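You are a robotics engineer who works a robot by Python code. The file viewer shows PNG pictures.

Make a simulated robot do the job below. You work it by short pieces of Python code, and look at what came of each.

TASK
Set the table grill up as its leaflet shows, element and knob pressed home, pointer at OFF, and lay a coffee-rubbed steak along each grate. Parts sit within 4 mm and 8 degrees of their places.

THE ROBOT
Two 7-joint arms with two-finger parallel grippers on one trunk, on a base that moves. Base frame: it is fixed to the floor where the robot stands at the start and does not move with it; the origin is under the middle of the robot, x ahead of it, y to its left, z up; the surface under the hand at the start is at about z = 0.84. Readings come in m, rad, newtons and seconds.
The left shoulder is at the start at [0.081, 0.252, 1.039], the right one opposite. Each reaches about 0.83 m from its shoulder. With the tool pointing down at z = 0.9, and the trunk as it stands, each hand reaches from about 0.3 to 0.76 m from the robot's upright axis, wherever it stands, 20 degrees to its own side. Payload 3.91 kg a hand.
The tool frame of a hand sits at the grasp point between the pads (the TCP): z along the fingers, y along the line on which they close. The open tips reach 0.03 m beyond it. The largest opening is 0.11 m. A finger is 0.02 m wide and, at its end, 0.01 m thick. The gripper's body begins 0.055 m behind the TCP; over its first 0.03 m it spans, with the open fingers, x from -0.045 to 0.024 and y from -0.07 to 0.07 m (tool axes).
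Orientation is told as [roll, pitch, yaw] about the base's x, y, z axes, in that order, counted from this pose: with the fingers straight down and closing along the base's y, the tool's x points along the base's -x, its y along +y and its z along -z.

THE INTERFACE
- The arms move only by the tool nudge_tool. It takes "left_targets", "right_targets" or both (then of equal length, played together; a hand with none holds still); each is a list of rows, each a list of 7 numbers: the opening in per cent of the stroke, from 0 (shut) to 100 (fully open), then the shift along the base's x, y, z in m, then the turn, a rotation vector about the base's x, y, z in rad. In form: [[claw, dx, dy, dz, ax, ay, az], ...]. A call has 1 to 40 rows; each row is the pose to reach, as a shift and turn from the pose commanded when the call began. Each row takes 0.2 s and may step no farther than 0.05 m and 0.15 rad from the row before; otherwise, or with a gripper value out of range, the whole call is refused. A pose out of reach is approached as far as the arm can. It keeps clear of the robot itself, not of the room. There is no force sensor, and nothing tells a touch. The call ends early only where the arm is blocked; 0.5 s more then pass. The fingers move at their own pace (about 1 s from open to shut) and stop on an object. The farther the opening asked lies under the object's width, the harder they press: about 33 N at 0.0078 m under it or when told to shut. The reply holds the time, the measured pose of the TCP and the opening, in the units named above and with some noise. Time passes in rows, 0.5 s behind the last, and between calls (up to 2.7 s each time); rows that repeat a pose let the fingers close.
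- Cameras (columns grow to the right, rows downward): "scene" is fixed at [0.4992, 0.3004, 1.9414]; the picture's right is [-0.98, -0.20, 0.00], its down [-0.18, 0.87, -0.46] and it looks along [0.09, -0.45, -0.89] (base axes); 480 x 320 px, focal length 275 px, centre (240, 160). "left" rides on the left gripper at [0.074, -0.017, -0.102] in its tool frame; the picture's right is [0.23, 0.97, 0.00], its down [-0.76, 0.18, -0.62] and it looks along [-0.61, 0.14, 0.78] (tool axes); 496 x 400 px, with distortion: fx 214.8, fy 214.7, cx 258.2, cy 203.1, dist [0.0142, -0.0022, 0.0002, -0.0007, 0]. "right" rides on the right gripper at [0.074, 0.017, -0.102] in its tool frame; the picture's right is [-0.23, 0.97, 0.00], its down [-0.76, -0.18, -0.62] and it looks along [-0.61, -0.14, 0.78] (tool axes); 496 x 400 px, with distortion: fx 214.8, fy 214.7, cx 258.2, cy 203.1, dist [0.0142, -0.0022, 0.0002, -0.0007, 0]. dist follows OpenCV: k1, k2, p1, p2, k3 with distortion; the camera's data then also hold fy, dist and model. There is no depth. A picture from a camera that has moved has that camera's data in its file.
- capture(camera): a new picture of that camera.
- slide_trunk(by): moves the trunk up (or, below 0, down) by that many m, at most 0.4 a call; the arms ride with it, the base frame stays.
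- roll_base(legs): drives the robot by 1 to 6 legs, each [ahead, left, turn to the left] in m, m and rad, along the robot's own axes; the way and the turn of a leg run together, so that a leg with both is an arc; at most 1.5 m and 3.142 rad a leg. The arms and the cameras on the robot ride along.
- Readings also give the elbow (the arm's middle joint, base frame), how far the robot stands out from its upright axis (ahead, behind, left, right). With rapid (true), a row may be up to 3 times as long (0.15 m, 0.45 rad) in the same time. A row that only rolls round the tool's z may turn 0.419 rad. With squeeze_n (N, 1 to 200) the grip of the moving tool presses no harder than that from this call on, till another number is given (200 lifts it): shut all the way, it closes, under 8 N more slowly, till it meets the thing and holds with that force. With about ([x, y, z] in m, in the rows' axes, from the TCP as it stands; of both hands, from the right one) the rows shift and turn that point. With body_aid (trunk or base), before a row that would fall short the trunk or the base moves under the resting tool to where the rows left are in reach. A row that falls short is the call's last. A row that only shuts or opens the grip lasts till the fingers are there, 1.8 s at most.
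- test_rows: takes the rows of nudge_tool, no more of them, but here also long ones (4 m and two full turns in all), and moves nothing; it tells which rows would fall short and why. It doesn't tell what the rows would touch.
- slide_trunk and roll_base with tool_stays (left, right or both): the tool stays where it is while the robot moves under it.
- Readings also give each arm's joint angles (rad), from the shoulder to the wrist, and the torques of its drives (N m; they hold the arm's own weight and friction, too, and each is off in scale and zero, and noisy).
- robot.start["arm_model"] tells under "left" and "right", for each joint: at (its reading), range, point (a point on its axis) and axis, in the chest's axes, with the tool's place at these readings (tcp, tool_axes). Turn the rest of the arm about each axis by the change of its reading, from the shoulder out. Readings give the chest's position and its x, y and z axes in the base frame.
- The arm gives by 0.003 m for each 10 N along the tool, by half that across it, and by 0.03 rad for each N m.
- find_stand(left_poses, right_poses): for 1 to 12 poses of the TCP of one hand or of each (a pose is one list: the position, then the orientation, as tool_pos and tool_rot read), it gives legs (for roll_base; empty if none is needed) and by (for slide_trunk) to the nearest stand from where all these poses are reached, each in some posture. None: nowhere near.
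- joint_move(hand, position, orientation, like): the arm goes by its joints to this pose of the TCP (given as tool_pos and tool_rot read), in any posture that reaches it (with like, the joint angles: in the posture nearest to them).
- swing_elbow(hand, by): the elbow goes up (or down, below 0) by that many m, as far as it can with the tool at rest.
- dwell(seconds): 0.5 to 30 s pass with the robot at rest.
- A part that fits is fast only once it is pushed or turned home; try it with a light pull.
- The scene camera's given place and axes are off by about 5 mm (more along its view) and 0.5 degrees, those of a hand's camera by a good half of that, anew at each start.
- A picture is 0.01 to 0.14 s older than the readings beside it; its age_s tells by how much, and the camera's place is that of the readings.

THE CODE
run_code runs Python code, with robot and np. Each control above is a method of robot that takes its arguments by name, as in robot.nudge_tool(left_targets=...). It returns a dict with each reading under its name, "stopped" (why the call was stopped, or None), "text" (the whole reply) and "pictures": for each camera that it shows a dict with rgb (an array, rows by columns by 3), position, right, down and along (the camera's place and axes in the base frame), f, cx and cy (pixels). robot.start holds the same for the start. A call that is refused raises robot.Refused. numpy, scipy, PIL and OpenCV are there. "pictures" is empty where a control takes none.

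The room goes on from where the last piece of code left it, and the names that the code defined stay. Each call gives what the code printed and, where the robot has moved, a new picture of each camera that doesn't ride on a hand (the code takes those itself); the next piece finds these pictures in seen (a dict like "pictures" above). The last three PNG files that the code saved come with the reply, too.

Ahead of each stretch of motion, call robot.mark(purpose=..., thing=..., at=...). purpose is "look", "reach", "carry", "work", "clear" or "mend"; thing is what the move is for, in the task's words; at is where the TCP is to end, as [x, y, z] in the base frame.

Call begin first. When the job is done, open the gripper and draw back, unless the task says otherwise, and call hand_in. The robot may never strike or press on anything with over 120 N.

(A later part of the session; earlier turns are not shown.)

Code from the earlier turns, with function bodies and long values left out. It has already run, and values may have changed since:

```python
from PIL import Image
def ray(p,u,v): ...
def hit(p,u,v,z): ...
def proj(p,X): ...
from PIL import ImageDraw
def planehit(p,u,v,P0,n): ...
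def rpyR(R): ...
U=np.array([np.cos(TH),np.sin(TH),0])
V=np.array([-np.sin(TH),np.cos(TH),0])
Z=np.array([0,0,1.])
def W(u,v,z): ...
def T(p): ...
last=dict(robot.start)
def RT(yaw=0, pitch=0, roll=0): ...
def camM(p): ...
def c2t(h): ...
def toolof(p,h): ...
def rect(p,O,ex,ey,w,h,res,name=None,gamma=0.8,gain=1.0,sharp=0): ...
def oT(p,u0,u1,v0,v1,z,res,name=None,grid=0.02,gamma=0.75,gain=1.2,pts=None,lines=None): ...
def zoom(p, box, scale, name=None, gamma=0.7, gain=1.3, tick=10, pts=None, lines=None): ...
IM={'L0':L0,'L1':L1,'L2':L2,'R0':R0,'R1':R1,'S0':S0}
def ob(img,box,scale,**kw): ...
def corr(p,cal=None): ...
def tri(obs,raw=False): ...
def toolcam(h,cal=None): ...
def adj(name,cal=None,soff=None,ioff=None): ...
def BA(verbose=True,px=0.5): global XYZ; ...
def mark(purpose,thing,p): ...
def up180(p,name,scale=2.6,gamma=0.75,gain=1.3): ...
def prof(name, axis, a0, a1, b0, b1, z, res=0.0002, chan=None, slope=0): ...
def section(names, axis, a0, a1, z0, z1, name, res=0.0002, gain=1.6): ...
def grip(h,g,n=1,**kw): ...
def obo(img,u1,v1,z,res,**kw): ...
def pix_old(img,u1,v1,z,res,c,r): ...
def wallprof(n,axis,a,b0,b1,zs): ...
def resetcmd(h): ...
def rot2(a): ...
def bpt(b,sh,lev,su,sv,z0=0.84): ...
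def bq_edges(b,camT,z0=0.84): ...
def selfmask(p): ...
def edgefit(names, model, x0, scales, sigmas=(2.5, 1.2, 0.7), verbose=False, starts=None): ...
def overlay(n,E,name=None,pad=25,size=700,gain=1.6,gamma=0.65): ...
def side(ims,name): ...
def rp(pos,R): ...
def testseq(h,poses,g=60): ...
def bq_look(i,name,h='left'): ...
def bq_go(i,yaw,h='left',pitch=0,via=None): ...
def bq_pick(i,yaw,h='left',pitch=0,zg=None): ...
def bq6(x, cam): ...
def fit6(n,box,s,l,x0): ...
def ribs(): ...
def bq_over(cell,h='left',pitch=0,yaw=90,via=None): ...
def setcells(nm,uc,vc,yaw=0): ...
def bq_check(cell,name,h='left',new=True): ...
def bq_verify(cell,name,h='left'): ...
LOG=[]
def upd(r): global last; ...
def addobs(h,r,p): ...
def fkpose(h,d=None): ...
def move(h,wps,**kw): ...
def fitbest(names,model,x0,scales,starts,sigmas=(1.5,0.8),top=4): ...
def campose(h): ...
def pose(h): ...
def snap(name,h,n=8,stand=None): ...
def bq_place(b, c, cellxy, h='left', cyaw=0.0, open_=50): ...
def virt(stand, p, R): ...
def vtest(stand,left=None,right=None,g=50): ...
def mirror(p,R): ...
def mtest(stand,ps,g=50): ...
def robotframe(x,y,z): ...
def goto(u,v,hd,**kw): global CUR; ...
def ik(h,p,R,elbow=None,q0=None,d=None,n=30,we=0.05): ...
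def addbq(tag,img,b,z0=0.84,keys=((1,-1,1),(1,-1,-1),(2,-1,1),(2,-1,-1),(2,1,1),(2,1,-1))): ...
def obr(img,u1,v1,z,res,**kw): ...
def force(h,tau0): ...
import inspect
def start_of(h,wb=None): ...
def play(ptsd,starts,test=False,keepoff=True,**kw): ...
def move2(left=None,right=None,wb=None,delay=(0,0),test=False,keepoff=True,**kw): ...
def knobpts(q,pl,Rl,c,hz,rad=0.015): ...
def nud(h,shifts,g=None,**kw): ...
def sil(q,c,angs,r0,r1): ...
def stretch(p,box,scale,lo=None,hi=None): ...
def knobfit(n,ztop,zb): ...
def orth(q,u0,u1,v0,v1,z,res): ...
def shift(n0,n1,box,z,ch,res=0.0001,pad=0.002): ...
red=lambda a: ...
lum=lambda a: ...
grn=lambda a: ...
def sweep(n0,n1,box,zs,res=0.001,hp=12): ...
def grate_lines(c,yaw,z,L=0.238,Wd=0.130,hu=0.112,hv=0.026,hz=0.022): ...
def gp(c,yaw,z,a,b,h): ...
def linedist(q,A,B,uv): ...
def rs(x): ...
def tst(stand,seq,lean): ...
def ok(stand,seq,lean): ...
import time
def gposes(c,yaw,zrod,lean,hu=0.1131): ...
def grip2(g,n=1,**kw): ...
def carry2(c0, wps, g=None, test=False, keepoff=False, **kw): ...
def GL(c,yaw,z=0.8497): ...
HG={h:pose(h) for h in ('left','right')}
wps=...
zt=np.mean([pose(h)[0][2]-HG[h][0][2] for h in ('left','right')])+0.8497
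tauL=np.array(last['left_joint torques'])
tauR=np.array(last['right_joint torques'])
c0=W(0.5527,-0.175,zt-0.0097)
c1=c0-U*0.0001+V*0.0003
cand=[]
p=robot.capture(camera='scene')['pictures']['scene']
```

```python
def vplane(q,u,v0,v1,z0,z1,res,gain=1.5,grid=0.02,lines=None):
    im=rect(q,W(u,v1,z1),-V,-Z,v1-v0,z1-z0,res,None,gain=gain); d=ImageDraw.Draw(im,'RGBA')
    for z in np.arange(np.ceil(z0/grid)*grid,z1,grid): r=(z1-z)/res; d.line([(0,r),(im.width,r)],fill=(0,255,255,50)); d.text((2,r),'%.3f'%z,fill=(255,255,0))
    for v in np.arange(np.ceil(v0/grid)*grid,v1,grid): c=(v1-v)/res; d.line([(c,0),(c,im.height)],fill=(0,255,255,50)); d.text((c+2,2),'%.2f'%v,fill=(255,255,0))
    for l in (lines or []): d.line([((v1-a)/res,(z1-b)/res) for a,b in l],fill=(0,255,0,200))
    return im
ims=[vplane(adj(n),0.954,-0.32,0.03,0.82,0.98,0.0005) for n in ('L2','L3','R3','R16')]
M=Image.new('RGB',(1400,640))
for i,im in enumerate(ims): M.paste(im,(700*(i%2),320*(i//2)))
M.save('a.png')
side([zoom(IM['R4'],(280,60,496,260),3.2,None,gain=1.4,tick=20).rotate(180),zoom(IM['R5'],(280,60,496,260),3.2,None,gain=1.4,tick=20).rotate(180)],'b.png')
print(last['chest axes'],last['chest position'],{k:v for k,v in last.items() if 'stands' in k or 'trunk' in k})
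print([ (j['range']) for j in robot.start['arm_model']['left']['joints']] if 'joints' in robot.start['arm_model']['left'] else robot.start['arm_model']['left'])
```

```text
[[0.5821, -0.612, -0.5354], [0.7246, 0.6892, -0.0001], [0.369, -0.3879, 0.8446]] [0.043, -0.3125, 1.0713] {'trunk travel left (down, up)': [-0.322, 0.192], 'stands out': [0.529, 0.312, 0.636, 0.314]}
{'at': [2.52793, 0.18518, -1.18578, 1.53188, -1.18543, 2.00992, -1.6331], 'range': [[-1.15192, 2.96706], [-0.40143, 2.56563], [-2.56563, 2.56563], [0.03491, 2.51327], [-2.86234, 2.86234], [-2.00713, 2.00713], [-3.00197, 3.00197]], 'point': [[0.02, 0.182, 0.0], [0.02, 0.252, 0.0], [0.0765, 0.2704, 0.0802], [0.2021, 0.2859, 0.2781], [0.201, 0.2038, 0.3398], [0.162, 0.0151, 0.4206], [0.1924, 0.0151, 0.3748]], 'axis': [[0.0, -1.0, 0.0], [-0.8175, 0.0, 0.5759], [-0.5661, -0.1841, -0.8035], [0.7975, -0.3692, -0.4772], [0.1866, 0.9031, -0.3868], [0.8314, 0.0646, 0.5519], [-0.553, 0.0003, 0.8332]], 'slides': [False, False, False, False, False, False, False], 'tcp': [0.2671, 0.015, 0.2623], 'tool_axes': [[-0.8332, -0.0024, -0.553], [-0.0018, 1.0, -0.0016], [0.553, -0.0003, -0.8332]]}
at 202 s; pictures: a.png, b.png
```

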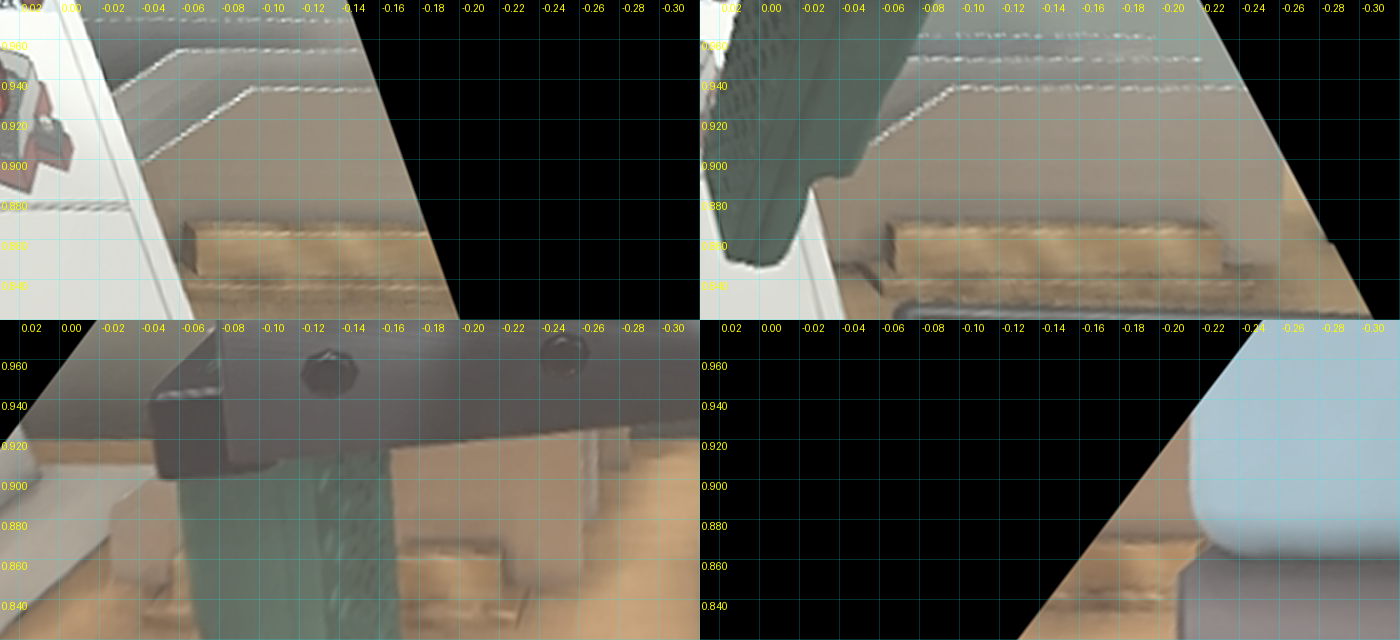

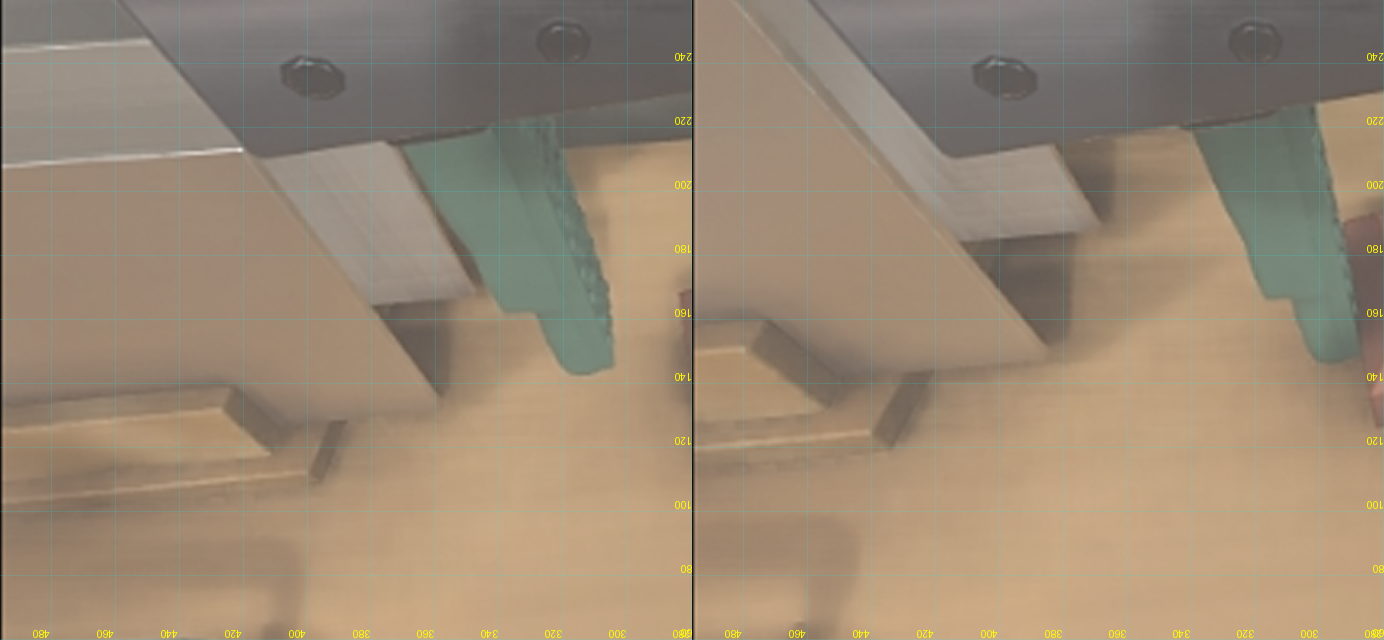

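```python
S=adj('S0'); sc=robot.capture(camera='scene')['pictures']['scene']
print([k for k in S.keys()], np.round(S['position'],4), np.round(sc['position'],4))
ls=[[(u,1.3,0),(u,0.4,0)] for u in (1.07,1.10,1.13)]
zoom(S,(0,190,160,320),8,'a.png',gain=1.6,tick=20,lines=ls)
ims=[]
for n in ('R4','R3','L3','L2'):
    q=adj(n); print(n,np.round(T(q['position']),3))
side([oT(adj('R4'),0.9,1.2,-0.55,-0.2,0.84,0.0005,None,grid=0.02,gain=1.7),oT(adj('R3'),0.9,1.2,-0.55,-0.2,0.84,0.0005,None,grid=0.02,gain=1.7)],'b.png')
up180(IM['L3'],'c.png')
```

```text
['position', 'right', 'down', 'along', 'f', 'cx', 'cy', 'age_s', 'rgb', 'cam'] [0.499 0.3   1.941] [0.4992 0.3004 1.9414]
R4 [ 0.861 -0.338  1.007]
R3 [ 0.67  -0.324  1.132]
L3 [0.628 0.168 1.08 ]
L2 [0.68  0.219 1.101]
at 202 s; pictures: a.png, b.png, c.png
```

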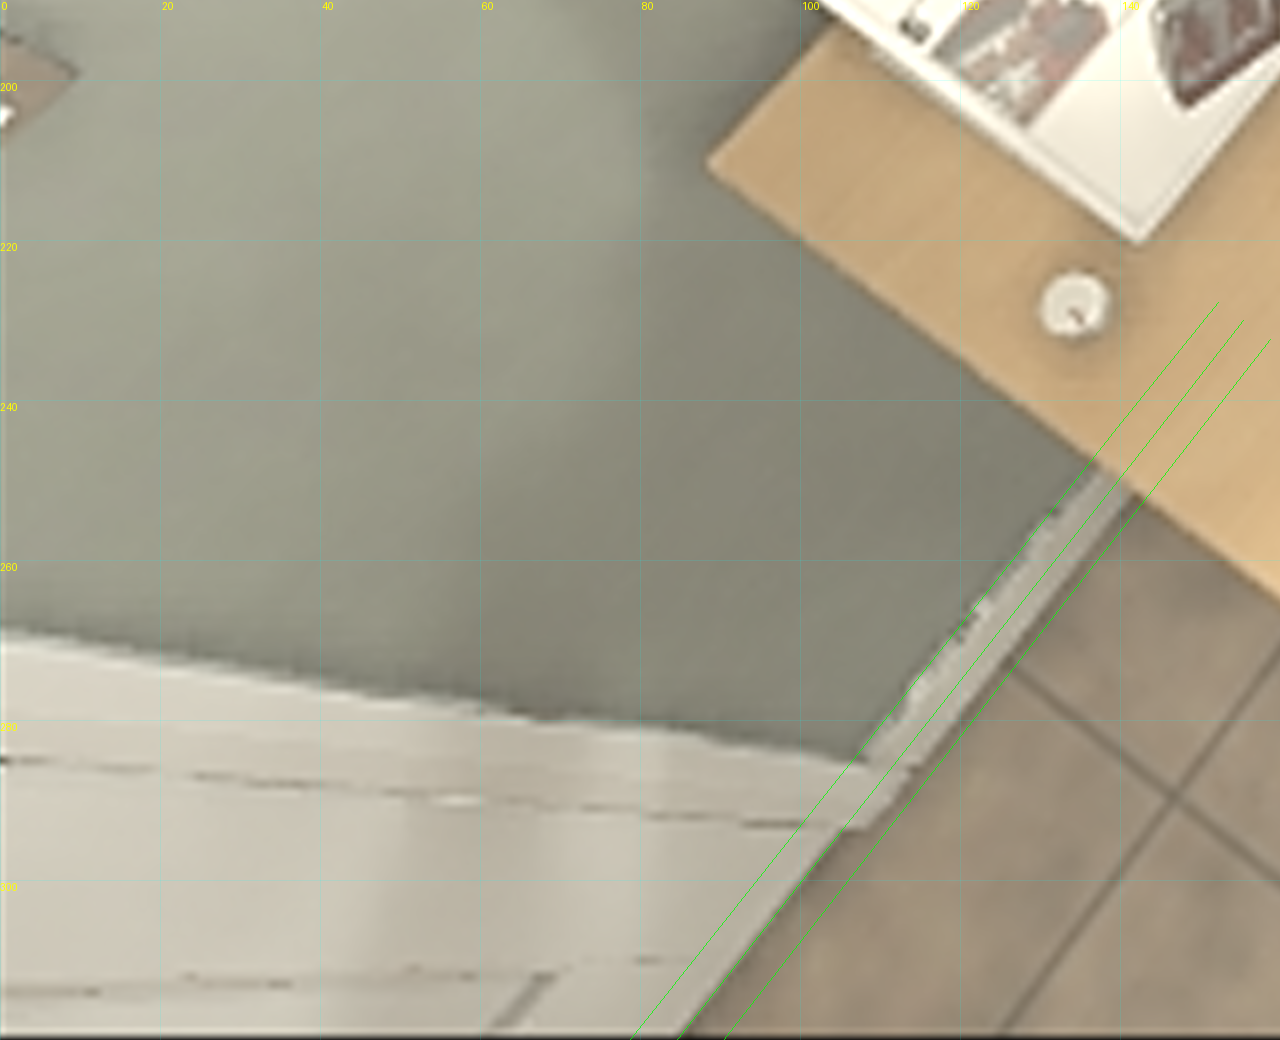

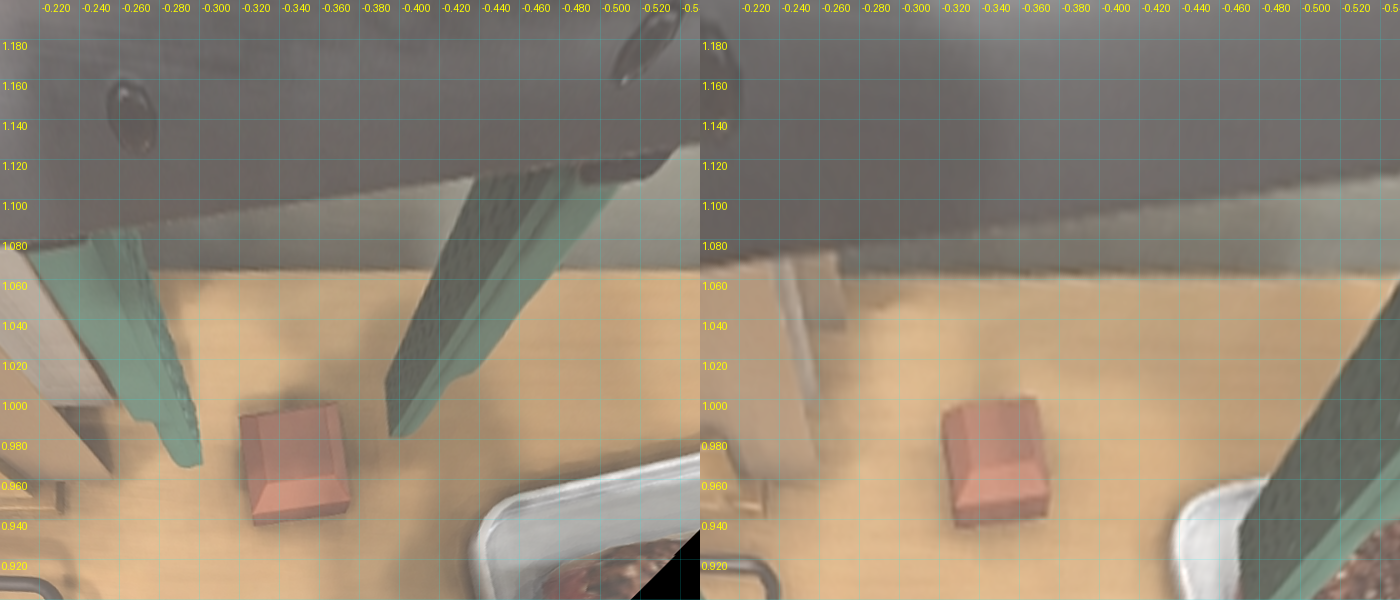

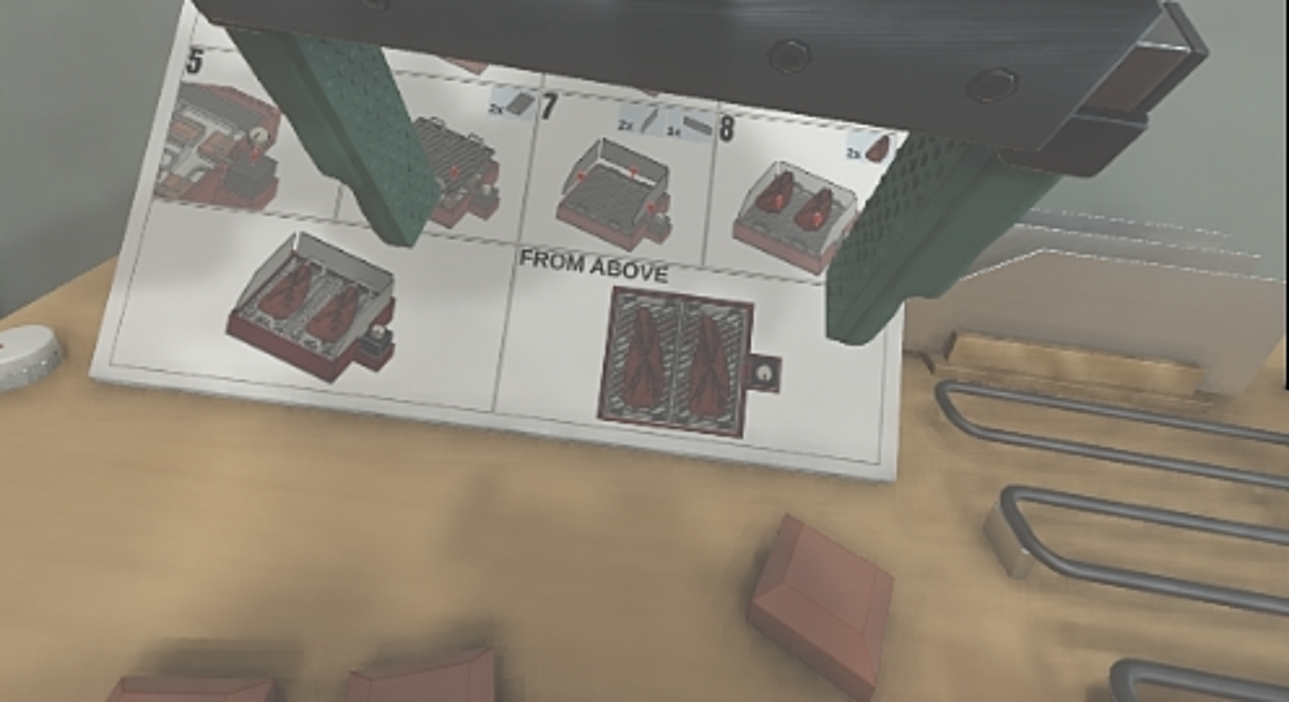

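```python
for nm,uv,z in [('table back-left corner',(88.2,210.2),0.84),('table back edge',(103,194),0.84),('table left edge',(140,249.5),0.84),('baseboard',(141.5,252.3),0),('baseboard',(115,286),0),('door bottom',(104.5,294.5),0),('door bottom',(85.5,318),0),('frame',(108,293.5),0)]:
    print(nm,np.round(T(hit(S,*uv,z)),3))
q=adj('L77'); pl,Rl=pose('left'); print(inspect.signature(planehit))
side([zoom(IM['L73'],(30,190,180,400),3.3,None,gain=2.0,tick=20),zoom(IM['L73'],(346,190,496,400),3.3,None,gain=2.0,tick=20)],'a.png')
t,Rct=c2t('left'); print(t)
def toolray(h,n,x,y):
    q=IM[n]; d=ray(q,x,y); M_=np.c_[q['right'],q['down'],q['along']]; t,Rct=c2t(h); return t,Rct@(M_.T@d)
for uv in [(97,212.5),(49,263),(419,262)]:
    o,d=toolray('left','L73',*uv); s=(0.024-o[0])/d[0]; print(uv,np.round(o+s*d,4))
zoom(sc,(150,20,330,200),6,'b.png',gain=1.6,tick=20)
```

```text
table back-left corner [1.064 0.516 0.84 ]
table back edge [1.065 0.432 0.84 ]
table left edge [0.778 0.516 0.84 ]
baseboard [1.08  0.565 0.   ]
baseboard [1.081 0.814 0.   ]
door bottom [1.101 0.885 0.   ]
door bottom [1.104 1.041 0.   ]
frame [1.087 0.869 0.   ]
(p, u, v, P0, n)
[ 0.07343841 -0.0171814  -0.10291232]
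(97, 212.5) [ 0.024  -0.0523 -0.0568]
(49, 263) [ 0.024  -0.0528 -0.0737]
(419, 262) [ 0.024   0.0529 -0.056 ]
at 202 s; pictures: a.png, b.png
```

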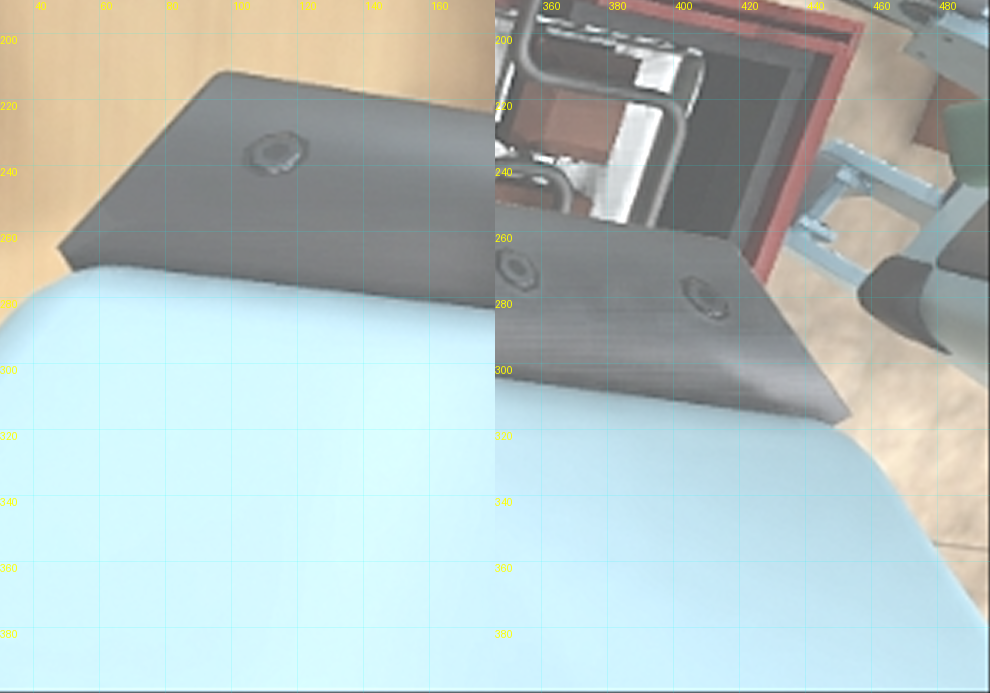

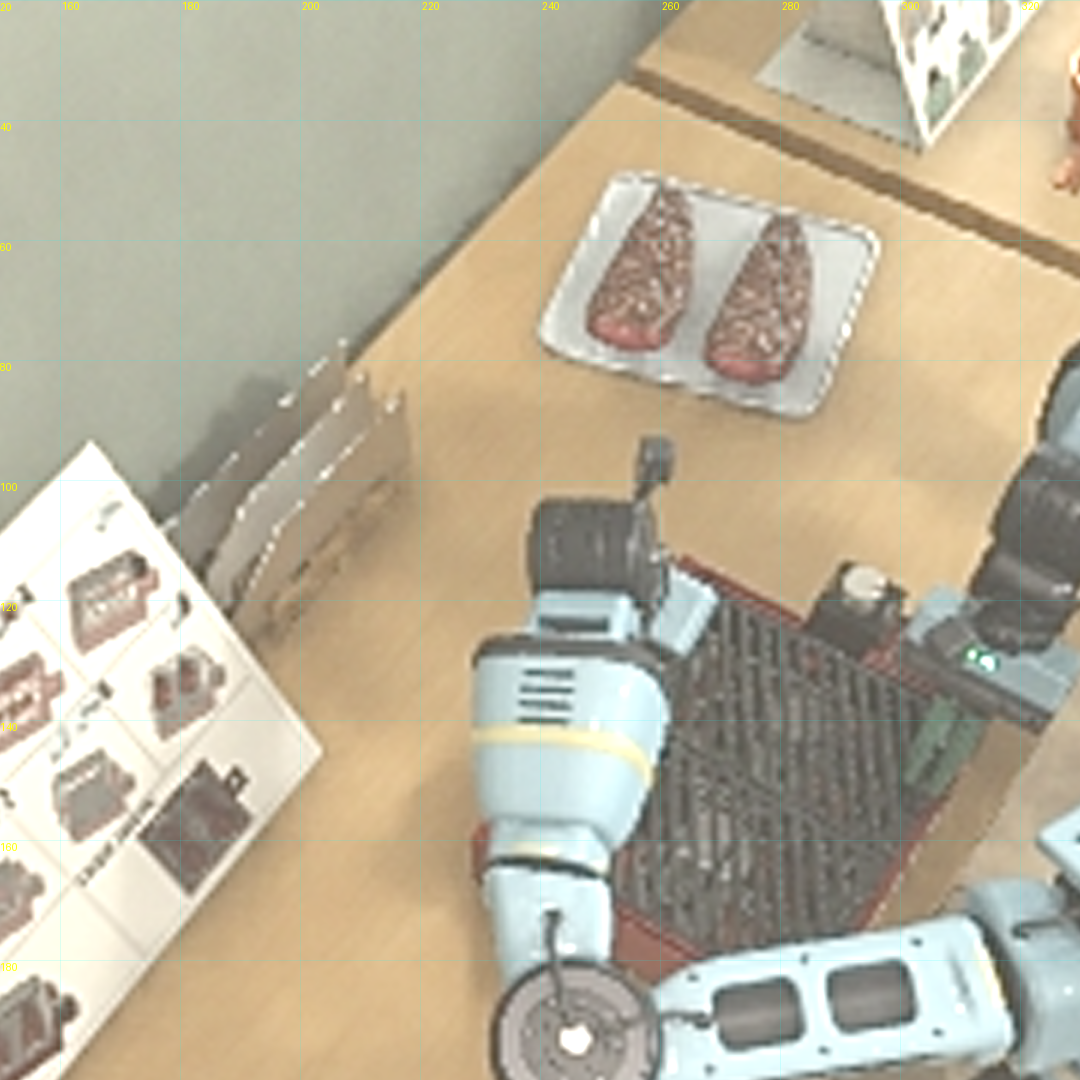

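```python
def shseq(g,p,dz=0):
    R1=RT(90,p); R2=RT(180,p); zz=-dz
    A=lambda u,v,z:W(u,v,z+zz)
    s1=[(A(0.954,-0.261+g,0.98),R1),(A(0.954,-0.261+g,0.935),R1),(A(0.94,-0.261+g,1.03),R1),(A(0.67-g,-0.2495,1.03),R2),(A(0.67-g,-0.2495,0.985),R2)]
    s2=[(A(0.99,-0.261+g,0.98),R1),(A(0.99,-0.261+g,0.935),R1),(A(0.97,-0.261+g,1.03),R1),(A(0.67-g,0.033,1.03),R2),(A(0.67-g,0.033,0.985),R2)]
    R3=RT(90,0)
    s3=[(A(1.025,-0.141,0.98),R3),(A(1.025,-0.141,0.935),R3),(A(1.025,-0.141,0.985),R3),(A(0.682,-0.108,1.03),R3),(A(0.682,-0.108,0.985),R3)]
    return s1,s2,s3
import re
def okl(stand,seq,h='left'):
    t=vtest(stand,**{h:seq})
    if t.strip()=='every row is in reach': return '.'
    m=re.search(r'row ([\d, ]+) \(',t); return m.group(1).replace(', ','') if m else '?'
# the right hand now stands in front of the chest: test it out of the way together with the left
def okl2(stand,seq):
    x,y,hd=stand[0],stand[1],np.radians(stand[2]); pr=W(x+0.33*np.cos(hd)+0.33*np.sin(hd),y+0.33*np.sin(hd)-0.33*np.cos(hd),1.0)
    t=vtest(stand,left=[(None,None)]+seq,right=[(pr,RT(stand[2]-60,-15))]*(len(seq)+1))
    if t.strip()=='every row is in reach': return '.'
    m=re.search(r'left hand would fall short: row ([\d, ]+) \(',t); return ''.join(str(int(a)-1) for a in m.group(1).split(',')) if m else t[:80]
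t0=time.time()
for st in [(0.21,-0.30,-35),(0.21,-0.25,-35),(0.21,-0.36,-35),(0.19,-0.28,-45),(0.19,-0.33,-45),(0.235,-0.33,-25)]:
    for g,p in ((0.075,0),(0.075,15),(0.06,22)):
        print(st,g,p,[okl2(st,s) for s in shseq(g,p)],round(time.time()-t0))
```

```text
(0.21, -0.3, -35) 0.075 0 ['5', '4', '.'] 3
(0.21, -0.3, -35) 0.075 15 ['.', '45', '.'] 5
(0.21, -0.3, -35) 0.06 22 ['.', '45', '.'] 7
(0.21, -0.25, -35) 0.075 0 ['.', '45', '.'] 9
(0.21, -0.25, -35) 0.075 15 ['.', '45', '.'] 12
(0.21, -0.25, -35) 0.06 22 ['.', '45', '.'] 15
(0.21, -0.36, -35) 0.075 0 ['45', '45', '.'] 18
(0.21, -0.36, -35) 0.075 15 ['45', '45', '.'] 22
(0.21, -0.36, -35) 0.06 22 ['45', '45', '.'] 24
(0.19, -0.28, -45) 0.075 0 ['45', '45', '.'] 27
(0.19, -0.28, -45) 0.075 15 ['45', '45', '.'] 30
(0.19, -0.28, -45) 0.06 22 ['45', '45', '.'] 32
(0.19, -0.33, -45) 0.075 0 ['45', '45', '.'] 34
(0.19, -0.33, -45) 0.075 15 ['45', '45', '.'] 37
(0.19, -0.33, -45) 0.06 22 ['45', '45', '.'] 41
(0.235, -0.33, -25) 0.075 0 ['5', '4', '.'] 43
(0.235, -0.33, -25) 0.075 15 ['.', '45', '.'] 46
(0.235, -0.33, -25) 0.06 22 ['.', '45', '.'] 48
at 202 s; pictures: scene
```

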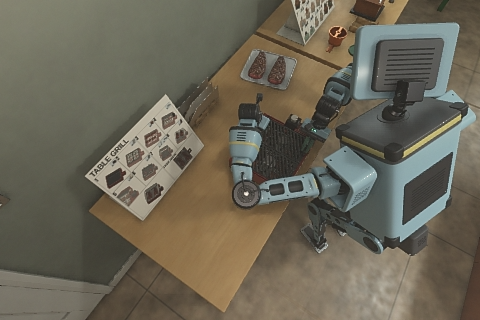

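```python
def why(stand,seq):
    x,y,hd=stand[0],stand[1],np.radians(stand[2]); pr=W(x+0.33*np.cos(hd)+0.33*np.sin(hd),y+0.33*np.sin(hd)-0.33*np.cos(hd),1.0)
    return vtest(stand,left=[(None,None)]+seq,right=[(pr,RT(stand[2]-60,-15))]*(len(seq)+1))
for st in [(0.21,-0.30,-35),(0.235,-0.33,-25),(0.21,-0.36,-35)]:
    for g,p in ((0.075,0),(0.075,15)):
        s=shseq(g,p); print(st,g,p,why(st,s[0])[:150],'|',why(st,s[1])[:230])
def sh(st): 
    hd=np.radians(st[2]); return np.round([st[0]+0.0786*np.cos(hd)-0.252*np.sin(hd),st[1]+0.0786*np.sin(hd)+0.252*np.cos(hd)],3)
for st in [(0.225,-0.33,-25),(0.215,-0.35,-25),(0.24,-0.36,-20),(0.255,-0.38,-15),(0.265,-0.39,-12)]:
    for g,p in ((0.075,0),(0.05,0),(0.05,12)):
        print(st,sh(st),g,p,[okl2(st,s) for s in shseq(g,p)])
```

```text
(0.21, -0.3, -35) 0.075 0 left hand would fall short: row 6 (row 6: joint 4 at its end (1 is at the shoulder); short by 0.035 m and 0.0 rad; the last pose is in reach with the  | left hand would fall short: row 5 (row 5: joint 1, 6 at its end (1 is at the shoulder); short by 0.257 m and 0.942 rad; another posture of the arm reaches the last pose; with body_aid the robot looks for a place from which the row
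(0.21, -0.3, -35) 0.075 15 every row is in reach | left hand would fall short: row 5, 6 (row 5: joint 1, 6 at its end (1 is at the shoulder); short by 0.312 m and 1.152 rad; another posture of the arm reaches the last pose; with body_aid the robot looks for a place from which the 
(0.235, -0.33, -25) 0.075 0 left hand would fall short: row 6 (row 6: joint 4 at its end (1 is at the shoulder); short by 0.023 m and 0.0 rad; the last pose is in reach with the  | left hand would fall short: row 5 (row 5: joint 6 at its end (1 is at the shoulder); short by 0.186 m and 0.681 rad; another posture of the arm reaches the last pose; with body_aid the robot looks for a place from which the rows a
(0.235, -0.33, -25) 0.075 15 every row is in reach | left hand would fall short: row 5, 6 (row 5: joint 1, 6 at its end (1 is at the shoulder); short by 0.241 m and 0.89 rad; another posture of the arm reaches the last pose; with body_aid the robot looks for a place from which the r
(0.21, -0.36, -35) 0.075 0 left hand would fall short: row 5, 6 (row 5: joint 4 at its end (1 is at the shoulder); short by 0.02 m and 0.087 rad; the last pose is in reach with  | left hand would fall short: row 5, 6 (row 5: joint 1, 6 at its end (1 is at the shoulder); short by 0.306 m and 1.117 rad; another posture of the arm reaches the last pose; with body_aid the robot looks for a place from which the 
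(0.21, -0.36, -35) 0.075 15 left hand would fall short: row 5, 6 (row 5: joint 1, 6 at its end (1 is at the shoulder); short by 0.245 m and 1.117 rad; the last pose is in reach w | left hand would fall short: row 5, 6 (row 5: joint 1, 6 at its end (1 is at the shoulder); short by 0.351 m and 1.292 rad; another posture of the arm reaches the last pose; with body_aid the robot looks for a place from which the 
(0.225, -0.33, -25) [ 0.403 -0.135] 0.075 0 ['5', '4', '.']
(0.225, -0.33, -25) [ 0.403 -0.135] 0.05 0 ['.', '4', '.']
(0.225, -0.33, -25) [ 0.403 -0.135] 0.05 12 ['.', '45', '.']
(0.215, -0.35, -25) [ 0.393 -0.155] 0.075 0 ['5', '4', '4']
(0.215, -0.35, -25) [ 0.393 -0.155] 0.05 0 ['.', '4', '4']
(0.215, -0.35, -25) [ 0.393 -0.155] 0.05 12 ['.', '45', '4']
(0.24, -0.36, -20) [ 0.4  -0.15] 0.075 0 ['5', '.', '.']
(0.24, -0.36, -20) [ 0.4  -0.15] 0.05 0 ['.', '.', '.']
(0.24, -0.36, -20) [ 0.4  -0.15] 0.05 12 ['.', '45', '.']
(0.255, -0.38, -15) [ 0.396 -0.157] 0.075 0 ['5', '4', '.']
(0.255, -0.38, -15) [ 0.396 -0.157] 0.05 0 ['.', '45', '.']
(0.255, -0.38, -15) [ 0.396 -0.157] 0.05 12 ['.', '45', '.']
(0.265, -0.39, -12) [ 0.394 -0.16 ] 0.075 0 ['5', '.', '.']
(0.265, -0.39, -12) [ 0.394 -0.16 ] 0.05 0 ['.', '4', '.']
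(0.265, -0.39, -12) [ 0.394 -0.16 ] 0.05 12 ['.', '45', '.']
at 202 s; pictures: scene
```

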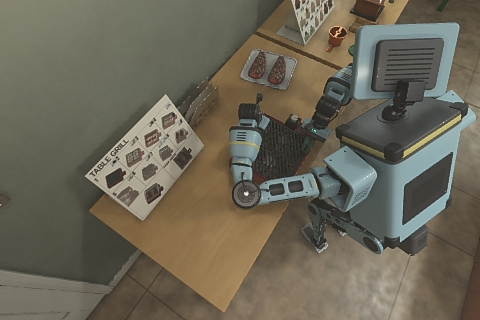

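```python
zs_=[(d['chest position'][2],np.degrees(np.arcsin(-d['chest axes'][0][2]))) for d in LOG[::12]]; print(np.round(zs_,3).tolist())
def shseq(g,p,dz=0,hov=1.025):
    R1=RT(90,p); R2=RT(180,p)
    A=lambda u,v,z:W(u,v,z-dz)
    s1=[(A(0.954,-0.261+g,0.98),R1),(A(0.954,-0.261+g,0.935),R1),(A(0.94,-0.261+g,1.02),R1),(A(0.72,-0.2495,1.03),R2),(A(0.67-g,-0.2495,hov),R2),(A(0.67-g,-0.2495,0.982),R2)]
    s2=[(A(0.99,-0.261+g,0.98),R1),(A(0.99,-0.261+g,0.935),R1),(A(0.97,-0.261+g,1.02),R1),(A(0.72,-0.05,1.03),R2),(A(0.67-g,0.033,hov),R2),(A(0.67-g,0.033,0.982),R2)]
    R3=RT(90,0)
    s3=[(A(1.025,-0.141,0.98),R3),(A(1.025,-0.141,0.935),R3),(A(1.025,-0.141,0.985),R3),(A(0.85,-0.12,1.03),R3),(A(0.682,-0.108,hov),R3),(A(0.682,-0.108,0.982),R3)]
    return s1,s2,s3
for st in [(0.24,-0.36,-20),(0.24,-0.33,-20),(0.225,-0.32,-25),(0.255,-0.36,-15)]:
    print(st,sh(st),'back',okl2(st,shseq(0.07,0)[2]))
    for g in (0.08,0.06):
        print('  g',g,'right',[okl2(st,shseq(g,p)[0]) for p in (0,8,15)],'left',[okl2(st,shseq(g,p)[1]) for p in (0,-5,-10,-18)])
```

```text
[[1.058, 33.148], [1.057, 33.155], [1.063, 32.861], [1.067, 32.595], [1.069, 32.486], [1.069, 32.48], [1.071, 32.405]]
(0.24, -0.36, -20) [ 0.4  -0.15] back .
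  g 0.08 right ['6', '.', '.'] left ['456', '.', '.', '6']
  g 0.06 right ['.', '.', '.'] left ['456', '.', '.', '.']
(0.24, -0.33, -20) [ 0.4  -0.12] back .
  g 0.08 right ['.', '.', '.'] left ['56', '.', '6', '56']
  g 0.06 right ['.', '.', '.'] left ['56', '.', '.', '6']
(0.225, -0.32, -25) [ 0.403 -0.125] back .
  g 0.08 right ['6', '.', '.'] left ['456', '.', '6', '56']
  g 0.06 right ['.', '.', '.'] left ['456', '.', '.', '6']
(0.255, -0.36, -15) [ 0.396 -0.137] back .
  g 0.08 right ['6', '.', '.'] left ['56', '.', '.', '6']
  g 0.06 right ['.', '.', '.'] left ['56', '.', '.', '6']
at 202 s; pictures: scene
```

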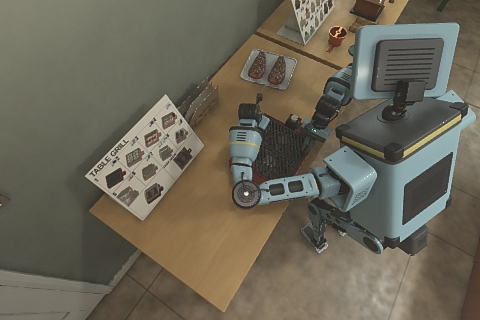

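```python
def rf(p):
    x0,y0,h0=last['robot x, y, heading']; d=np.asarray(p)-[x0,y0,0]; return np.array([d[0]*np.cos(h0)+d[1]*np.sin(h0),-d[0]*np.sin(h0)+d[1]*np.cos(h0),d[2]])
print(np.round(rf(adj('R27')['position']),3),np.round(rf(adj('R23')['position']),3))
def tbox(q):
    ls=[]
    for z in (0.78,0.84,0.90,0.96,1.0):
        x=0.057+(z-0.84)*0.634; ls.append([tuple(T(robotframe(x,y,z))) for y in (-0.17,0,0.17)])
    for y in (-0.17,0.17): ls.append([tuple(T(robotframe(0.057+(z-0.84)*0.634,y,z))) for z in (0.76,1.0)])
    return ls
zoom(adj('R27'),(0,0,250,400),2.3,None,gain=1.6,tick=0,lines=tbox(0)).rotate(180).save('a.png')
zoom(IM['L67'],(300,120,496,400),3,None,gain=1.6,tick=20).rotate(180).save('b.png')
zoom(sc,(260,30,480,260),5,'c.png',gain=1.6,tick=0)
```

```text
[0.291 0.227 1.076] [0.312 0.172 1.126]
at 202 s; pictures: a.png, b.png, c.png
```

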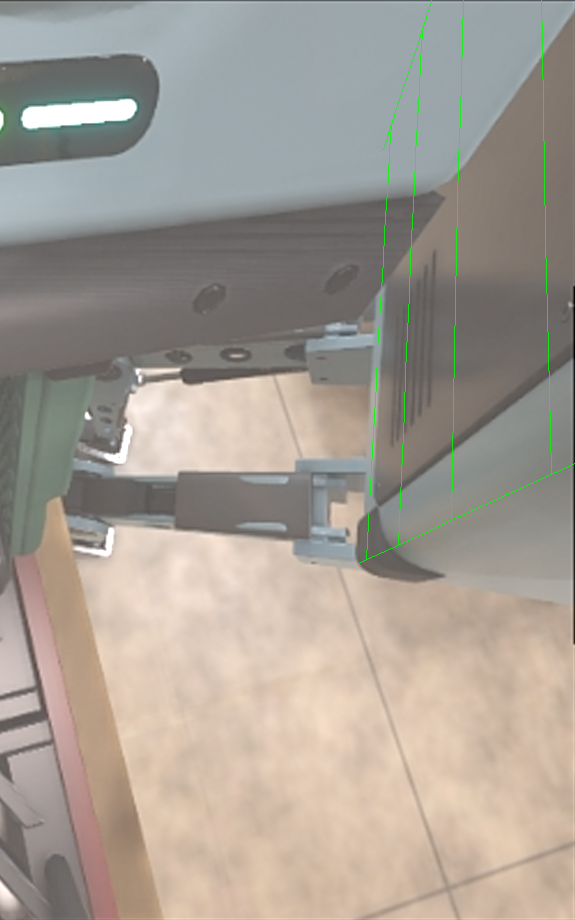

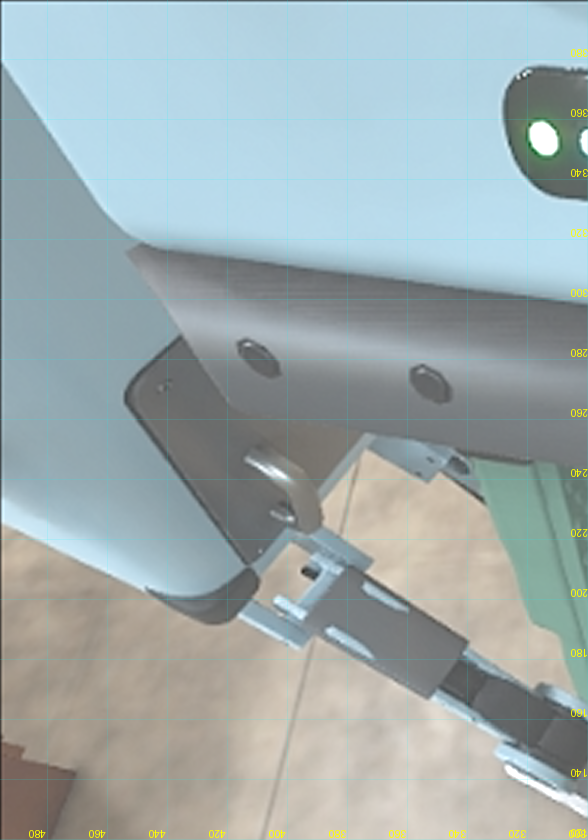

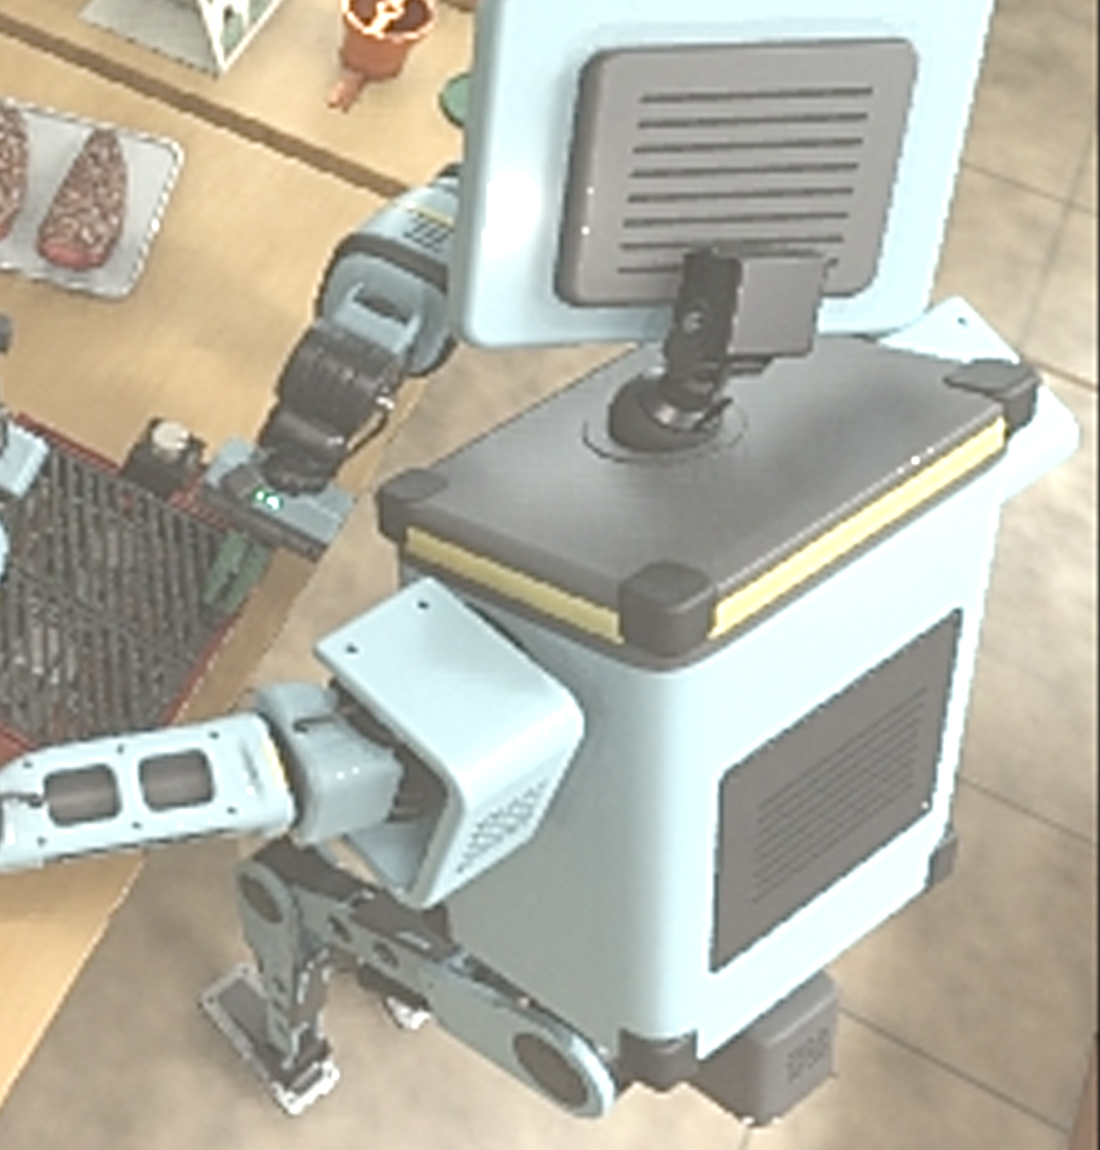

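```python
pl,Rl=pose('left'); pr,Rr=pose('right')
park=robotframe(0.37,-0.30,1.0); Rpark=RT(-25-45,-8)
mark('clear','second grate',park)
wl=[(pl+Z*0.03,None,28,0.02),(W(0.668,-0.155,1.02),RT(88,0),20)]
wr=[(pr+Z*0.03,None,30,0.02),(pr+Z*0.055-V*0.04,None,32),(robotframe(0.37,-0.05,1.0),RT(-80,-18),40),(park,Rpark,50)]
t=move2(left=wl,right=wr,wb=1.0,test=True)
if t.strip()=='every row is in reach':
    grip2(26)
    move2(left=wl,right=wr,wb=1.0)
    snap('L78','left'); snap('R28','right')
    up180(IM['L78'],'a.png')
    oT(adj('L78'),0.42,0.70,-0.33,-0.05,0.9125,0.0003,'b.png',grid=0.02,gain=1.7)
```

```text
15 rows: every row is in reach
grip 26 w 0.0286 0.0286 t 202.5 None [array([ 0.6679, -0.1718,  0.9508]), array([ 0.4374, -0.1812,  0.95  ])]
left 15 rows t 206.1 T [ 0.6661 -0.1543  1.0197] err mm [-1.9  0.7 -0.3] off [-1.1 -0.7 -0.6] roterr [-0.05 -0.2  -0.01] w 0.0218 elbowT [0.568 0.109 1.082] 
   q [2.199, 1.028, -1.178, 1.869, -1.401, 1.983, -0.288] tau [14.43, -0.67, 7.12, -0.88, 0.05, -0.01, -0.02]
right 15 rows t 206.1 T [ 0.3085 -0.6767  0.9982] err mm [-0.5  0.2 -1.8] off [-1.3 -1.  -2.8] roterr [-0.29  0.13 -0.14] w 0.0546 elbowT [ 0.069 -0.845  1.08 ] 
   q [2.19, 1.21, -1.183, 2.217, -1.145, 1.866, -1.251] tau [10.9, -1.14, 6.15, -1.24, 0.12, 0.1, 0.03]
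at 206 s; pictures: scene, a.png, b.png
```

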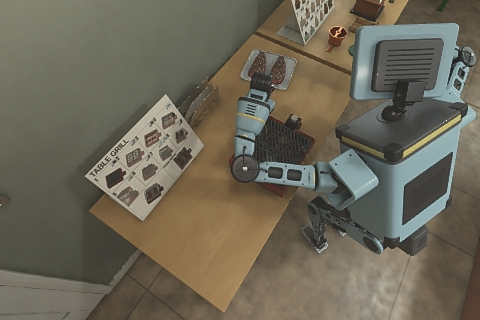

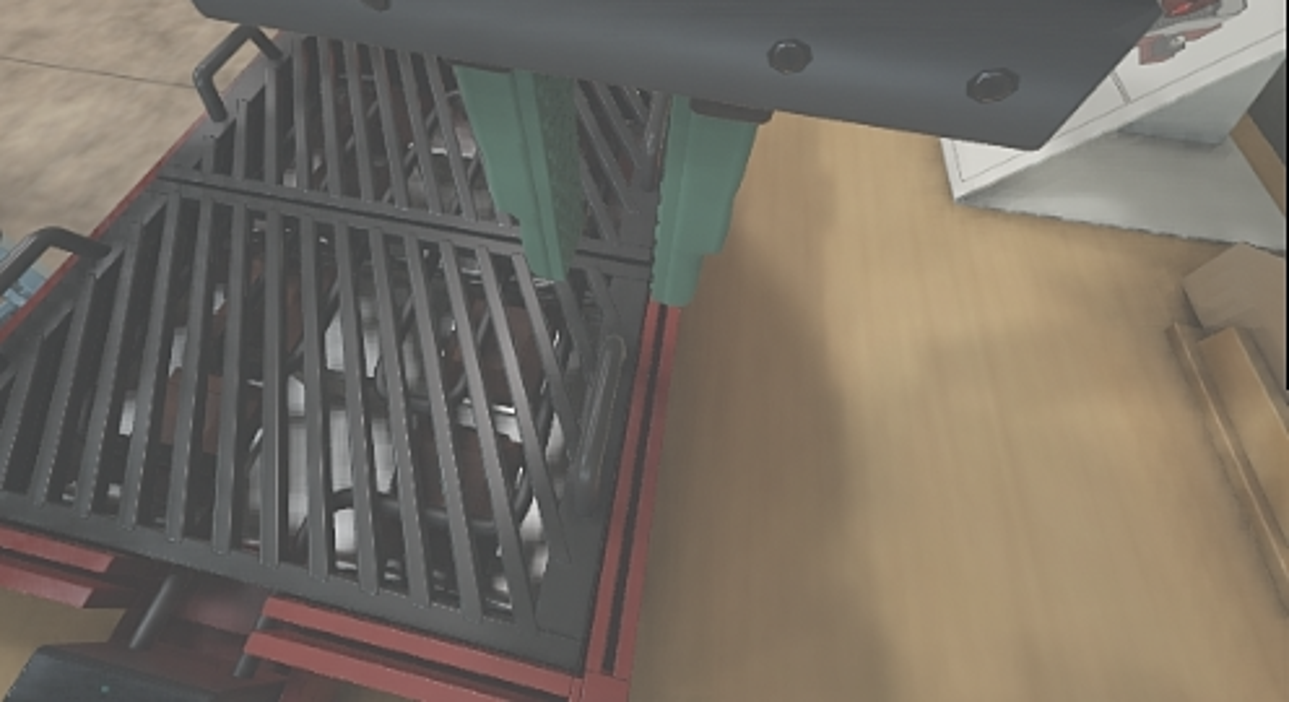

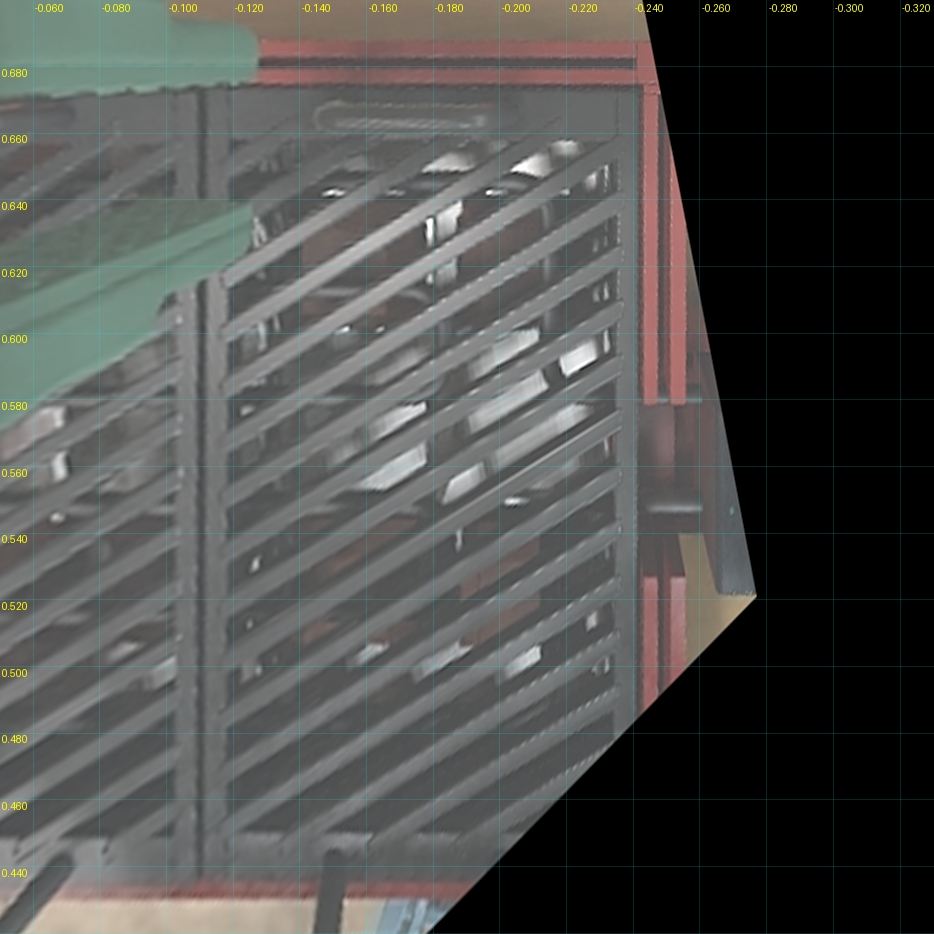

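```python
sc=robot.capture(camera='scene')['pictures']['scene']; sc['cam']='scene'
oT(S,0.3,1.1,-1.4,-0.4,0.84,0.001,'a.png',grid=0.05,gain=1.5)
up180(IM['R28'],'b.png')
```

```text
at 206 s; pictures: a.png, b.png
```

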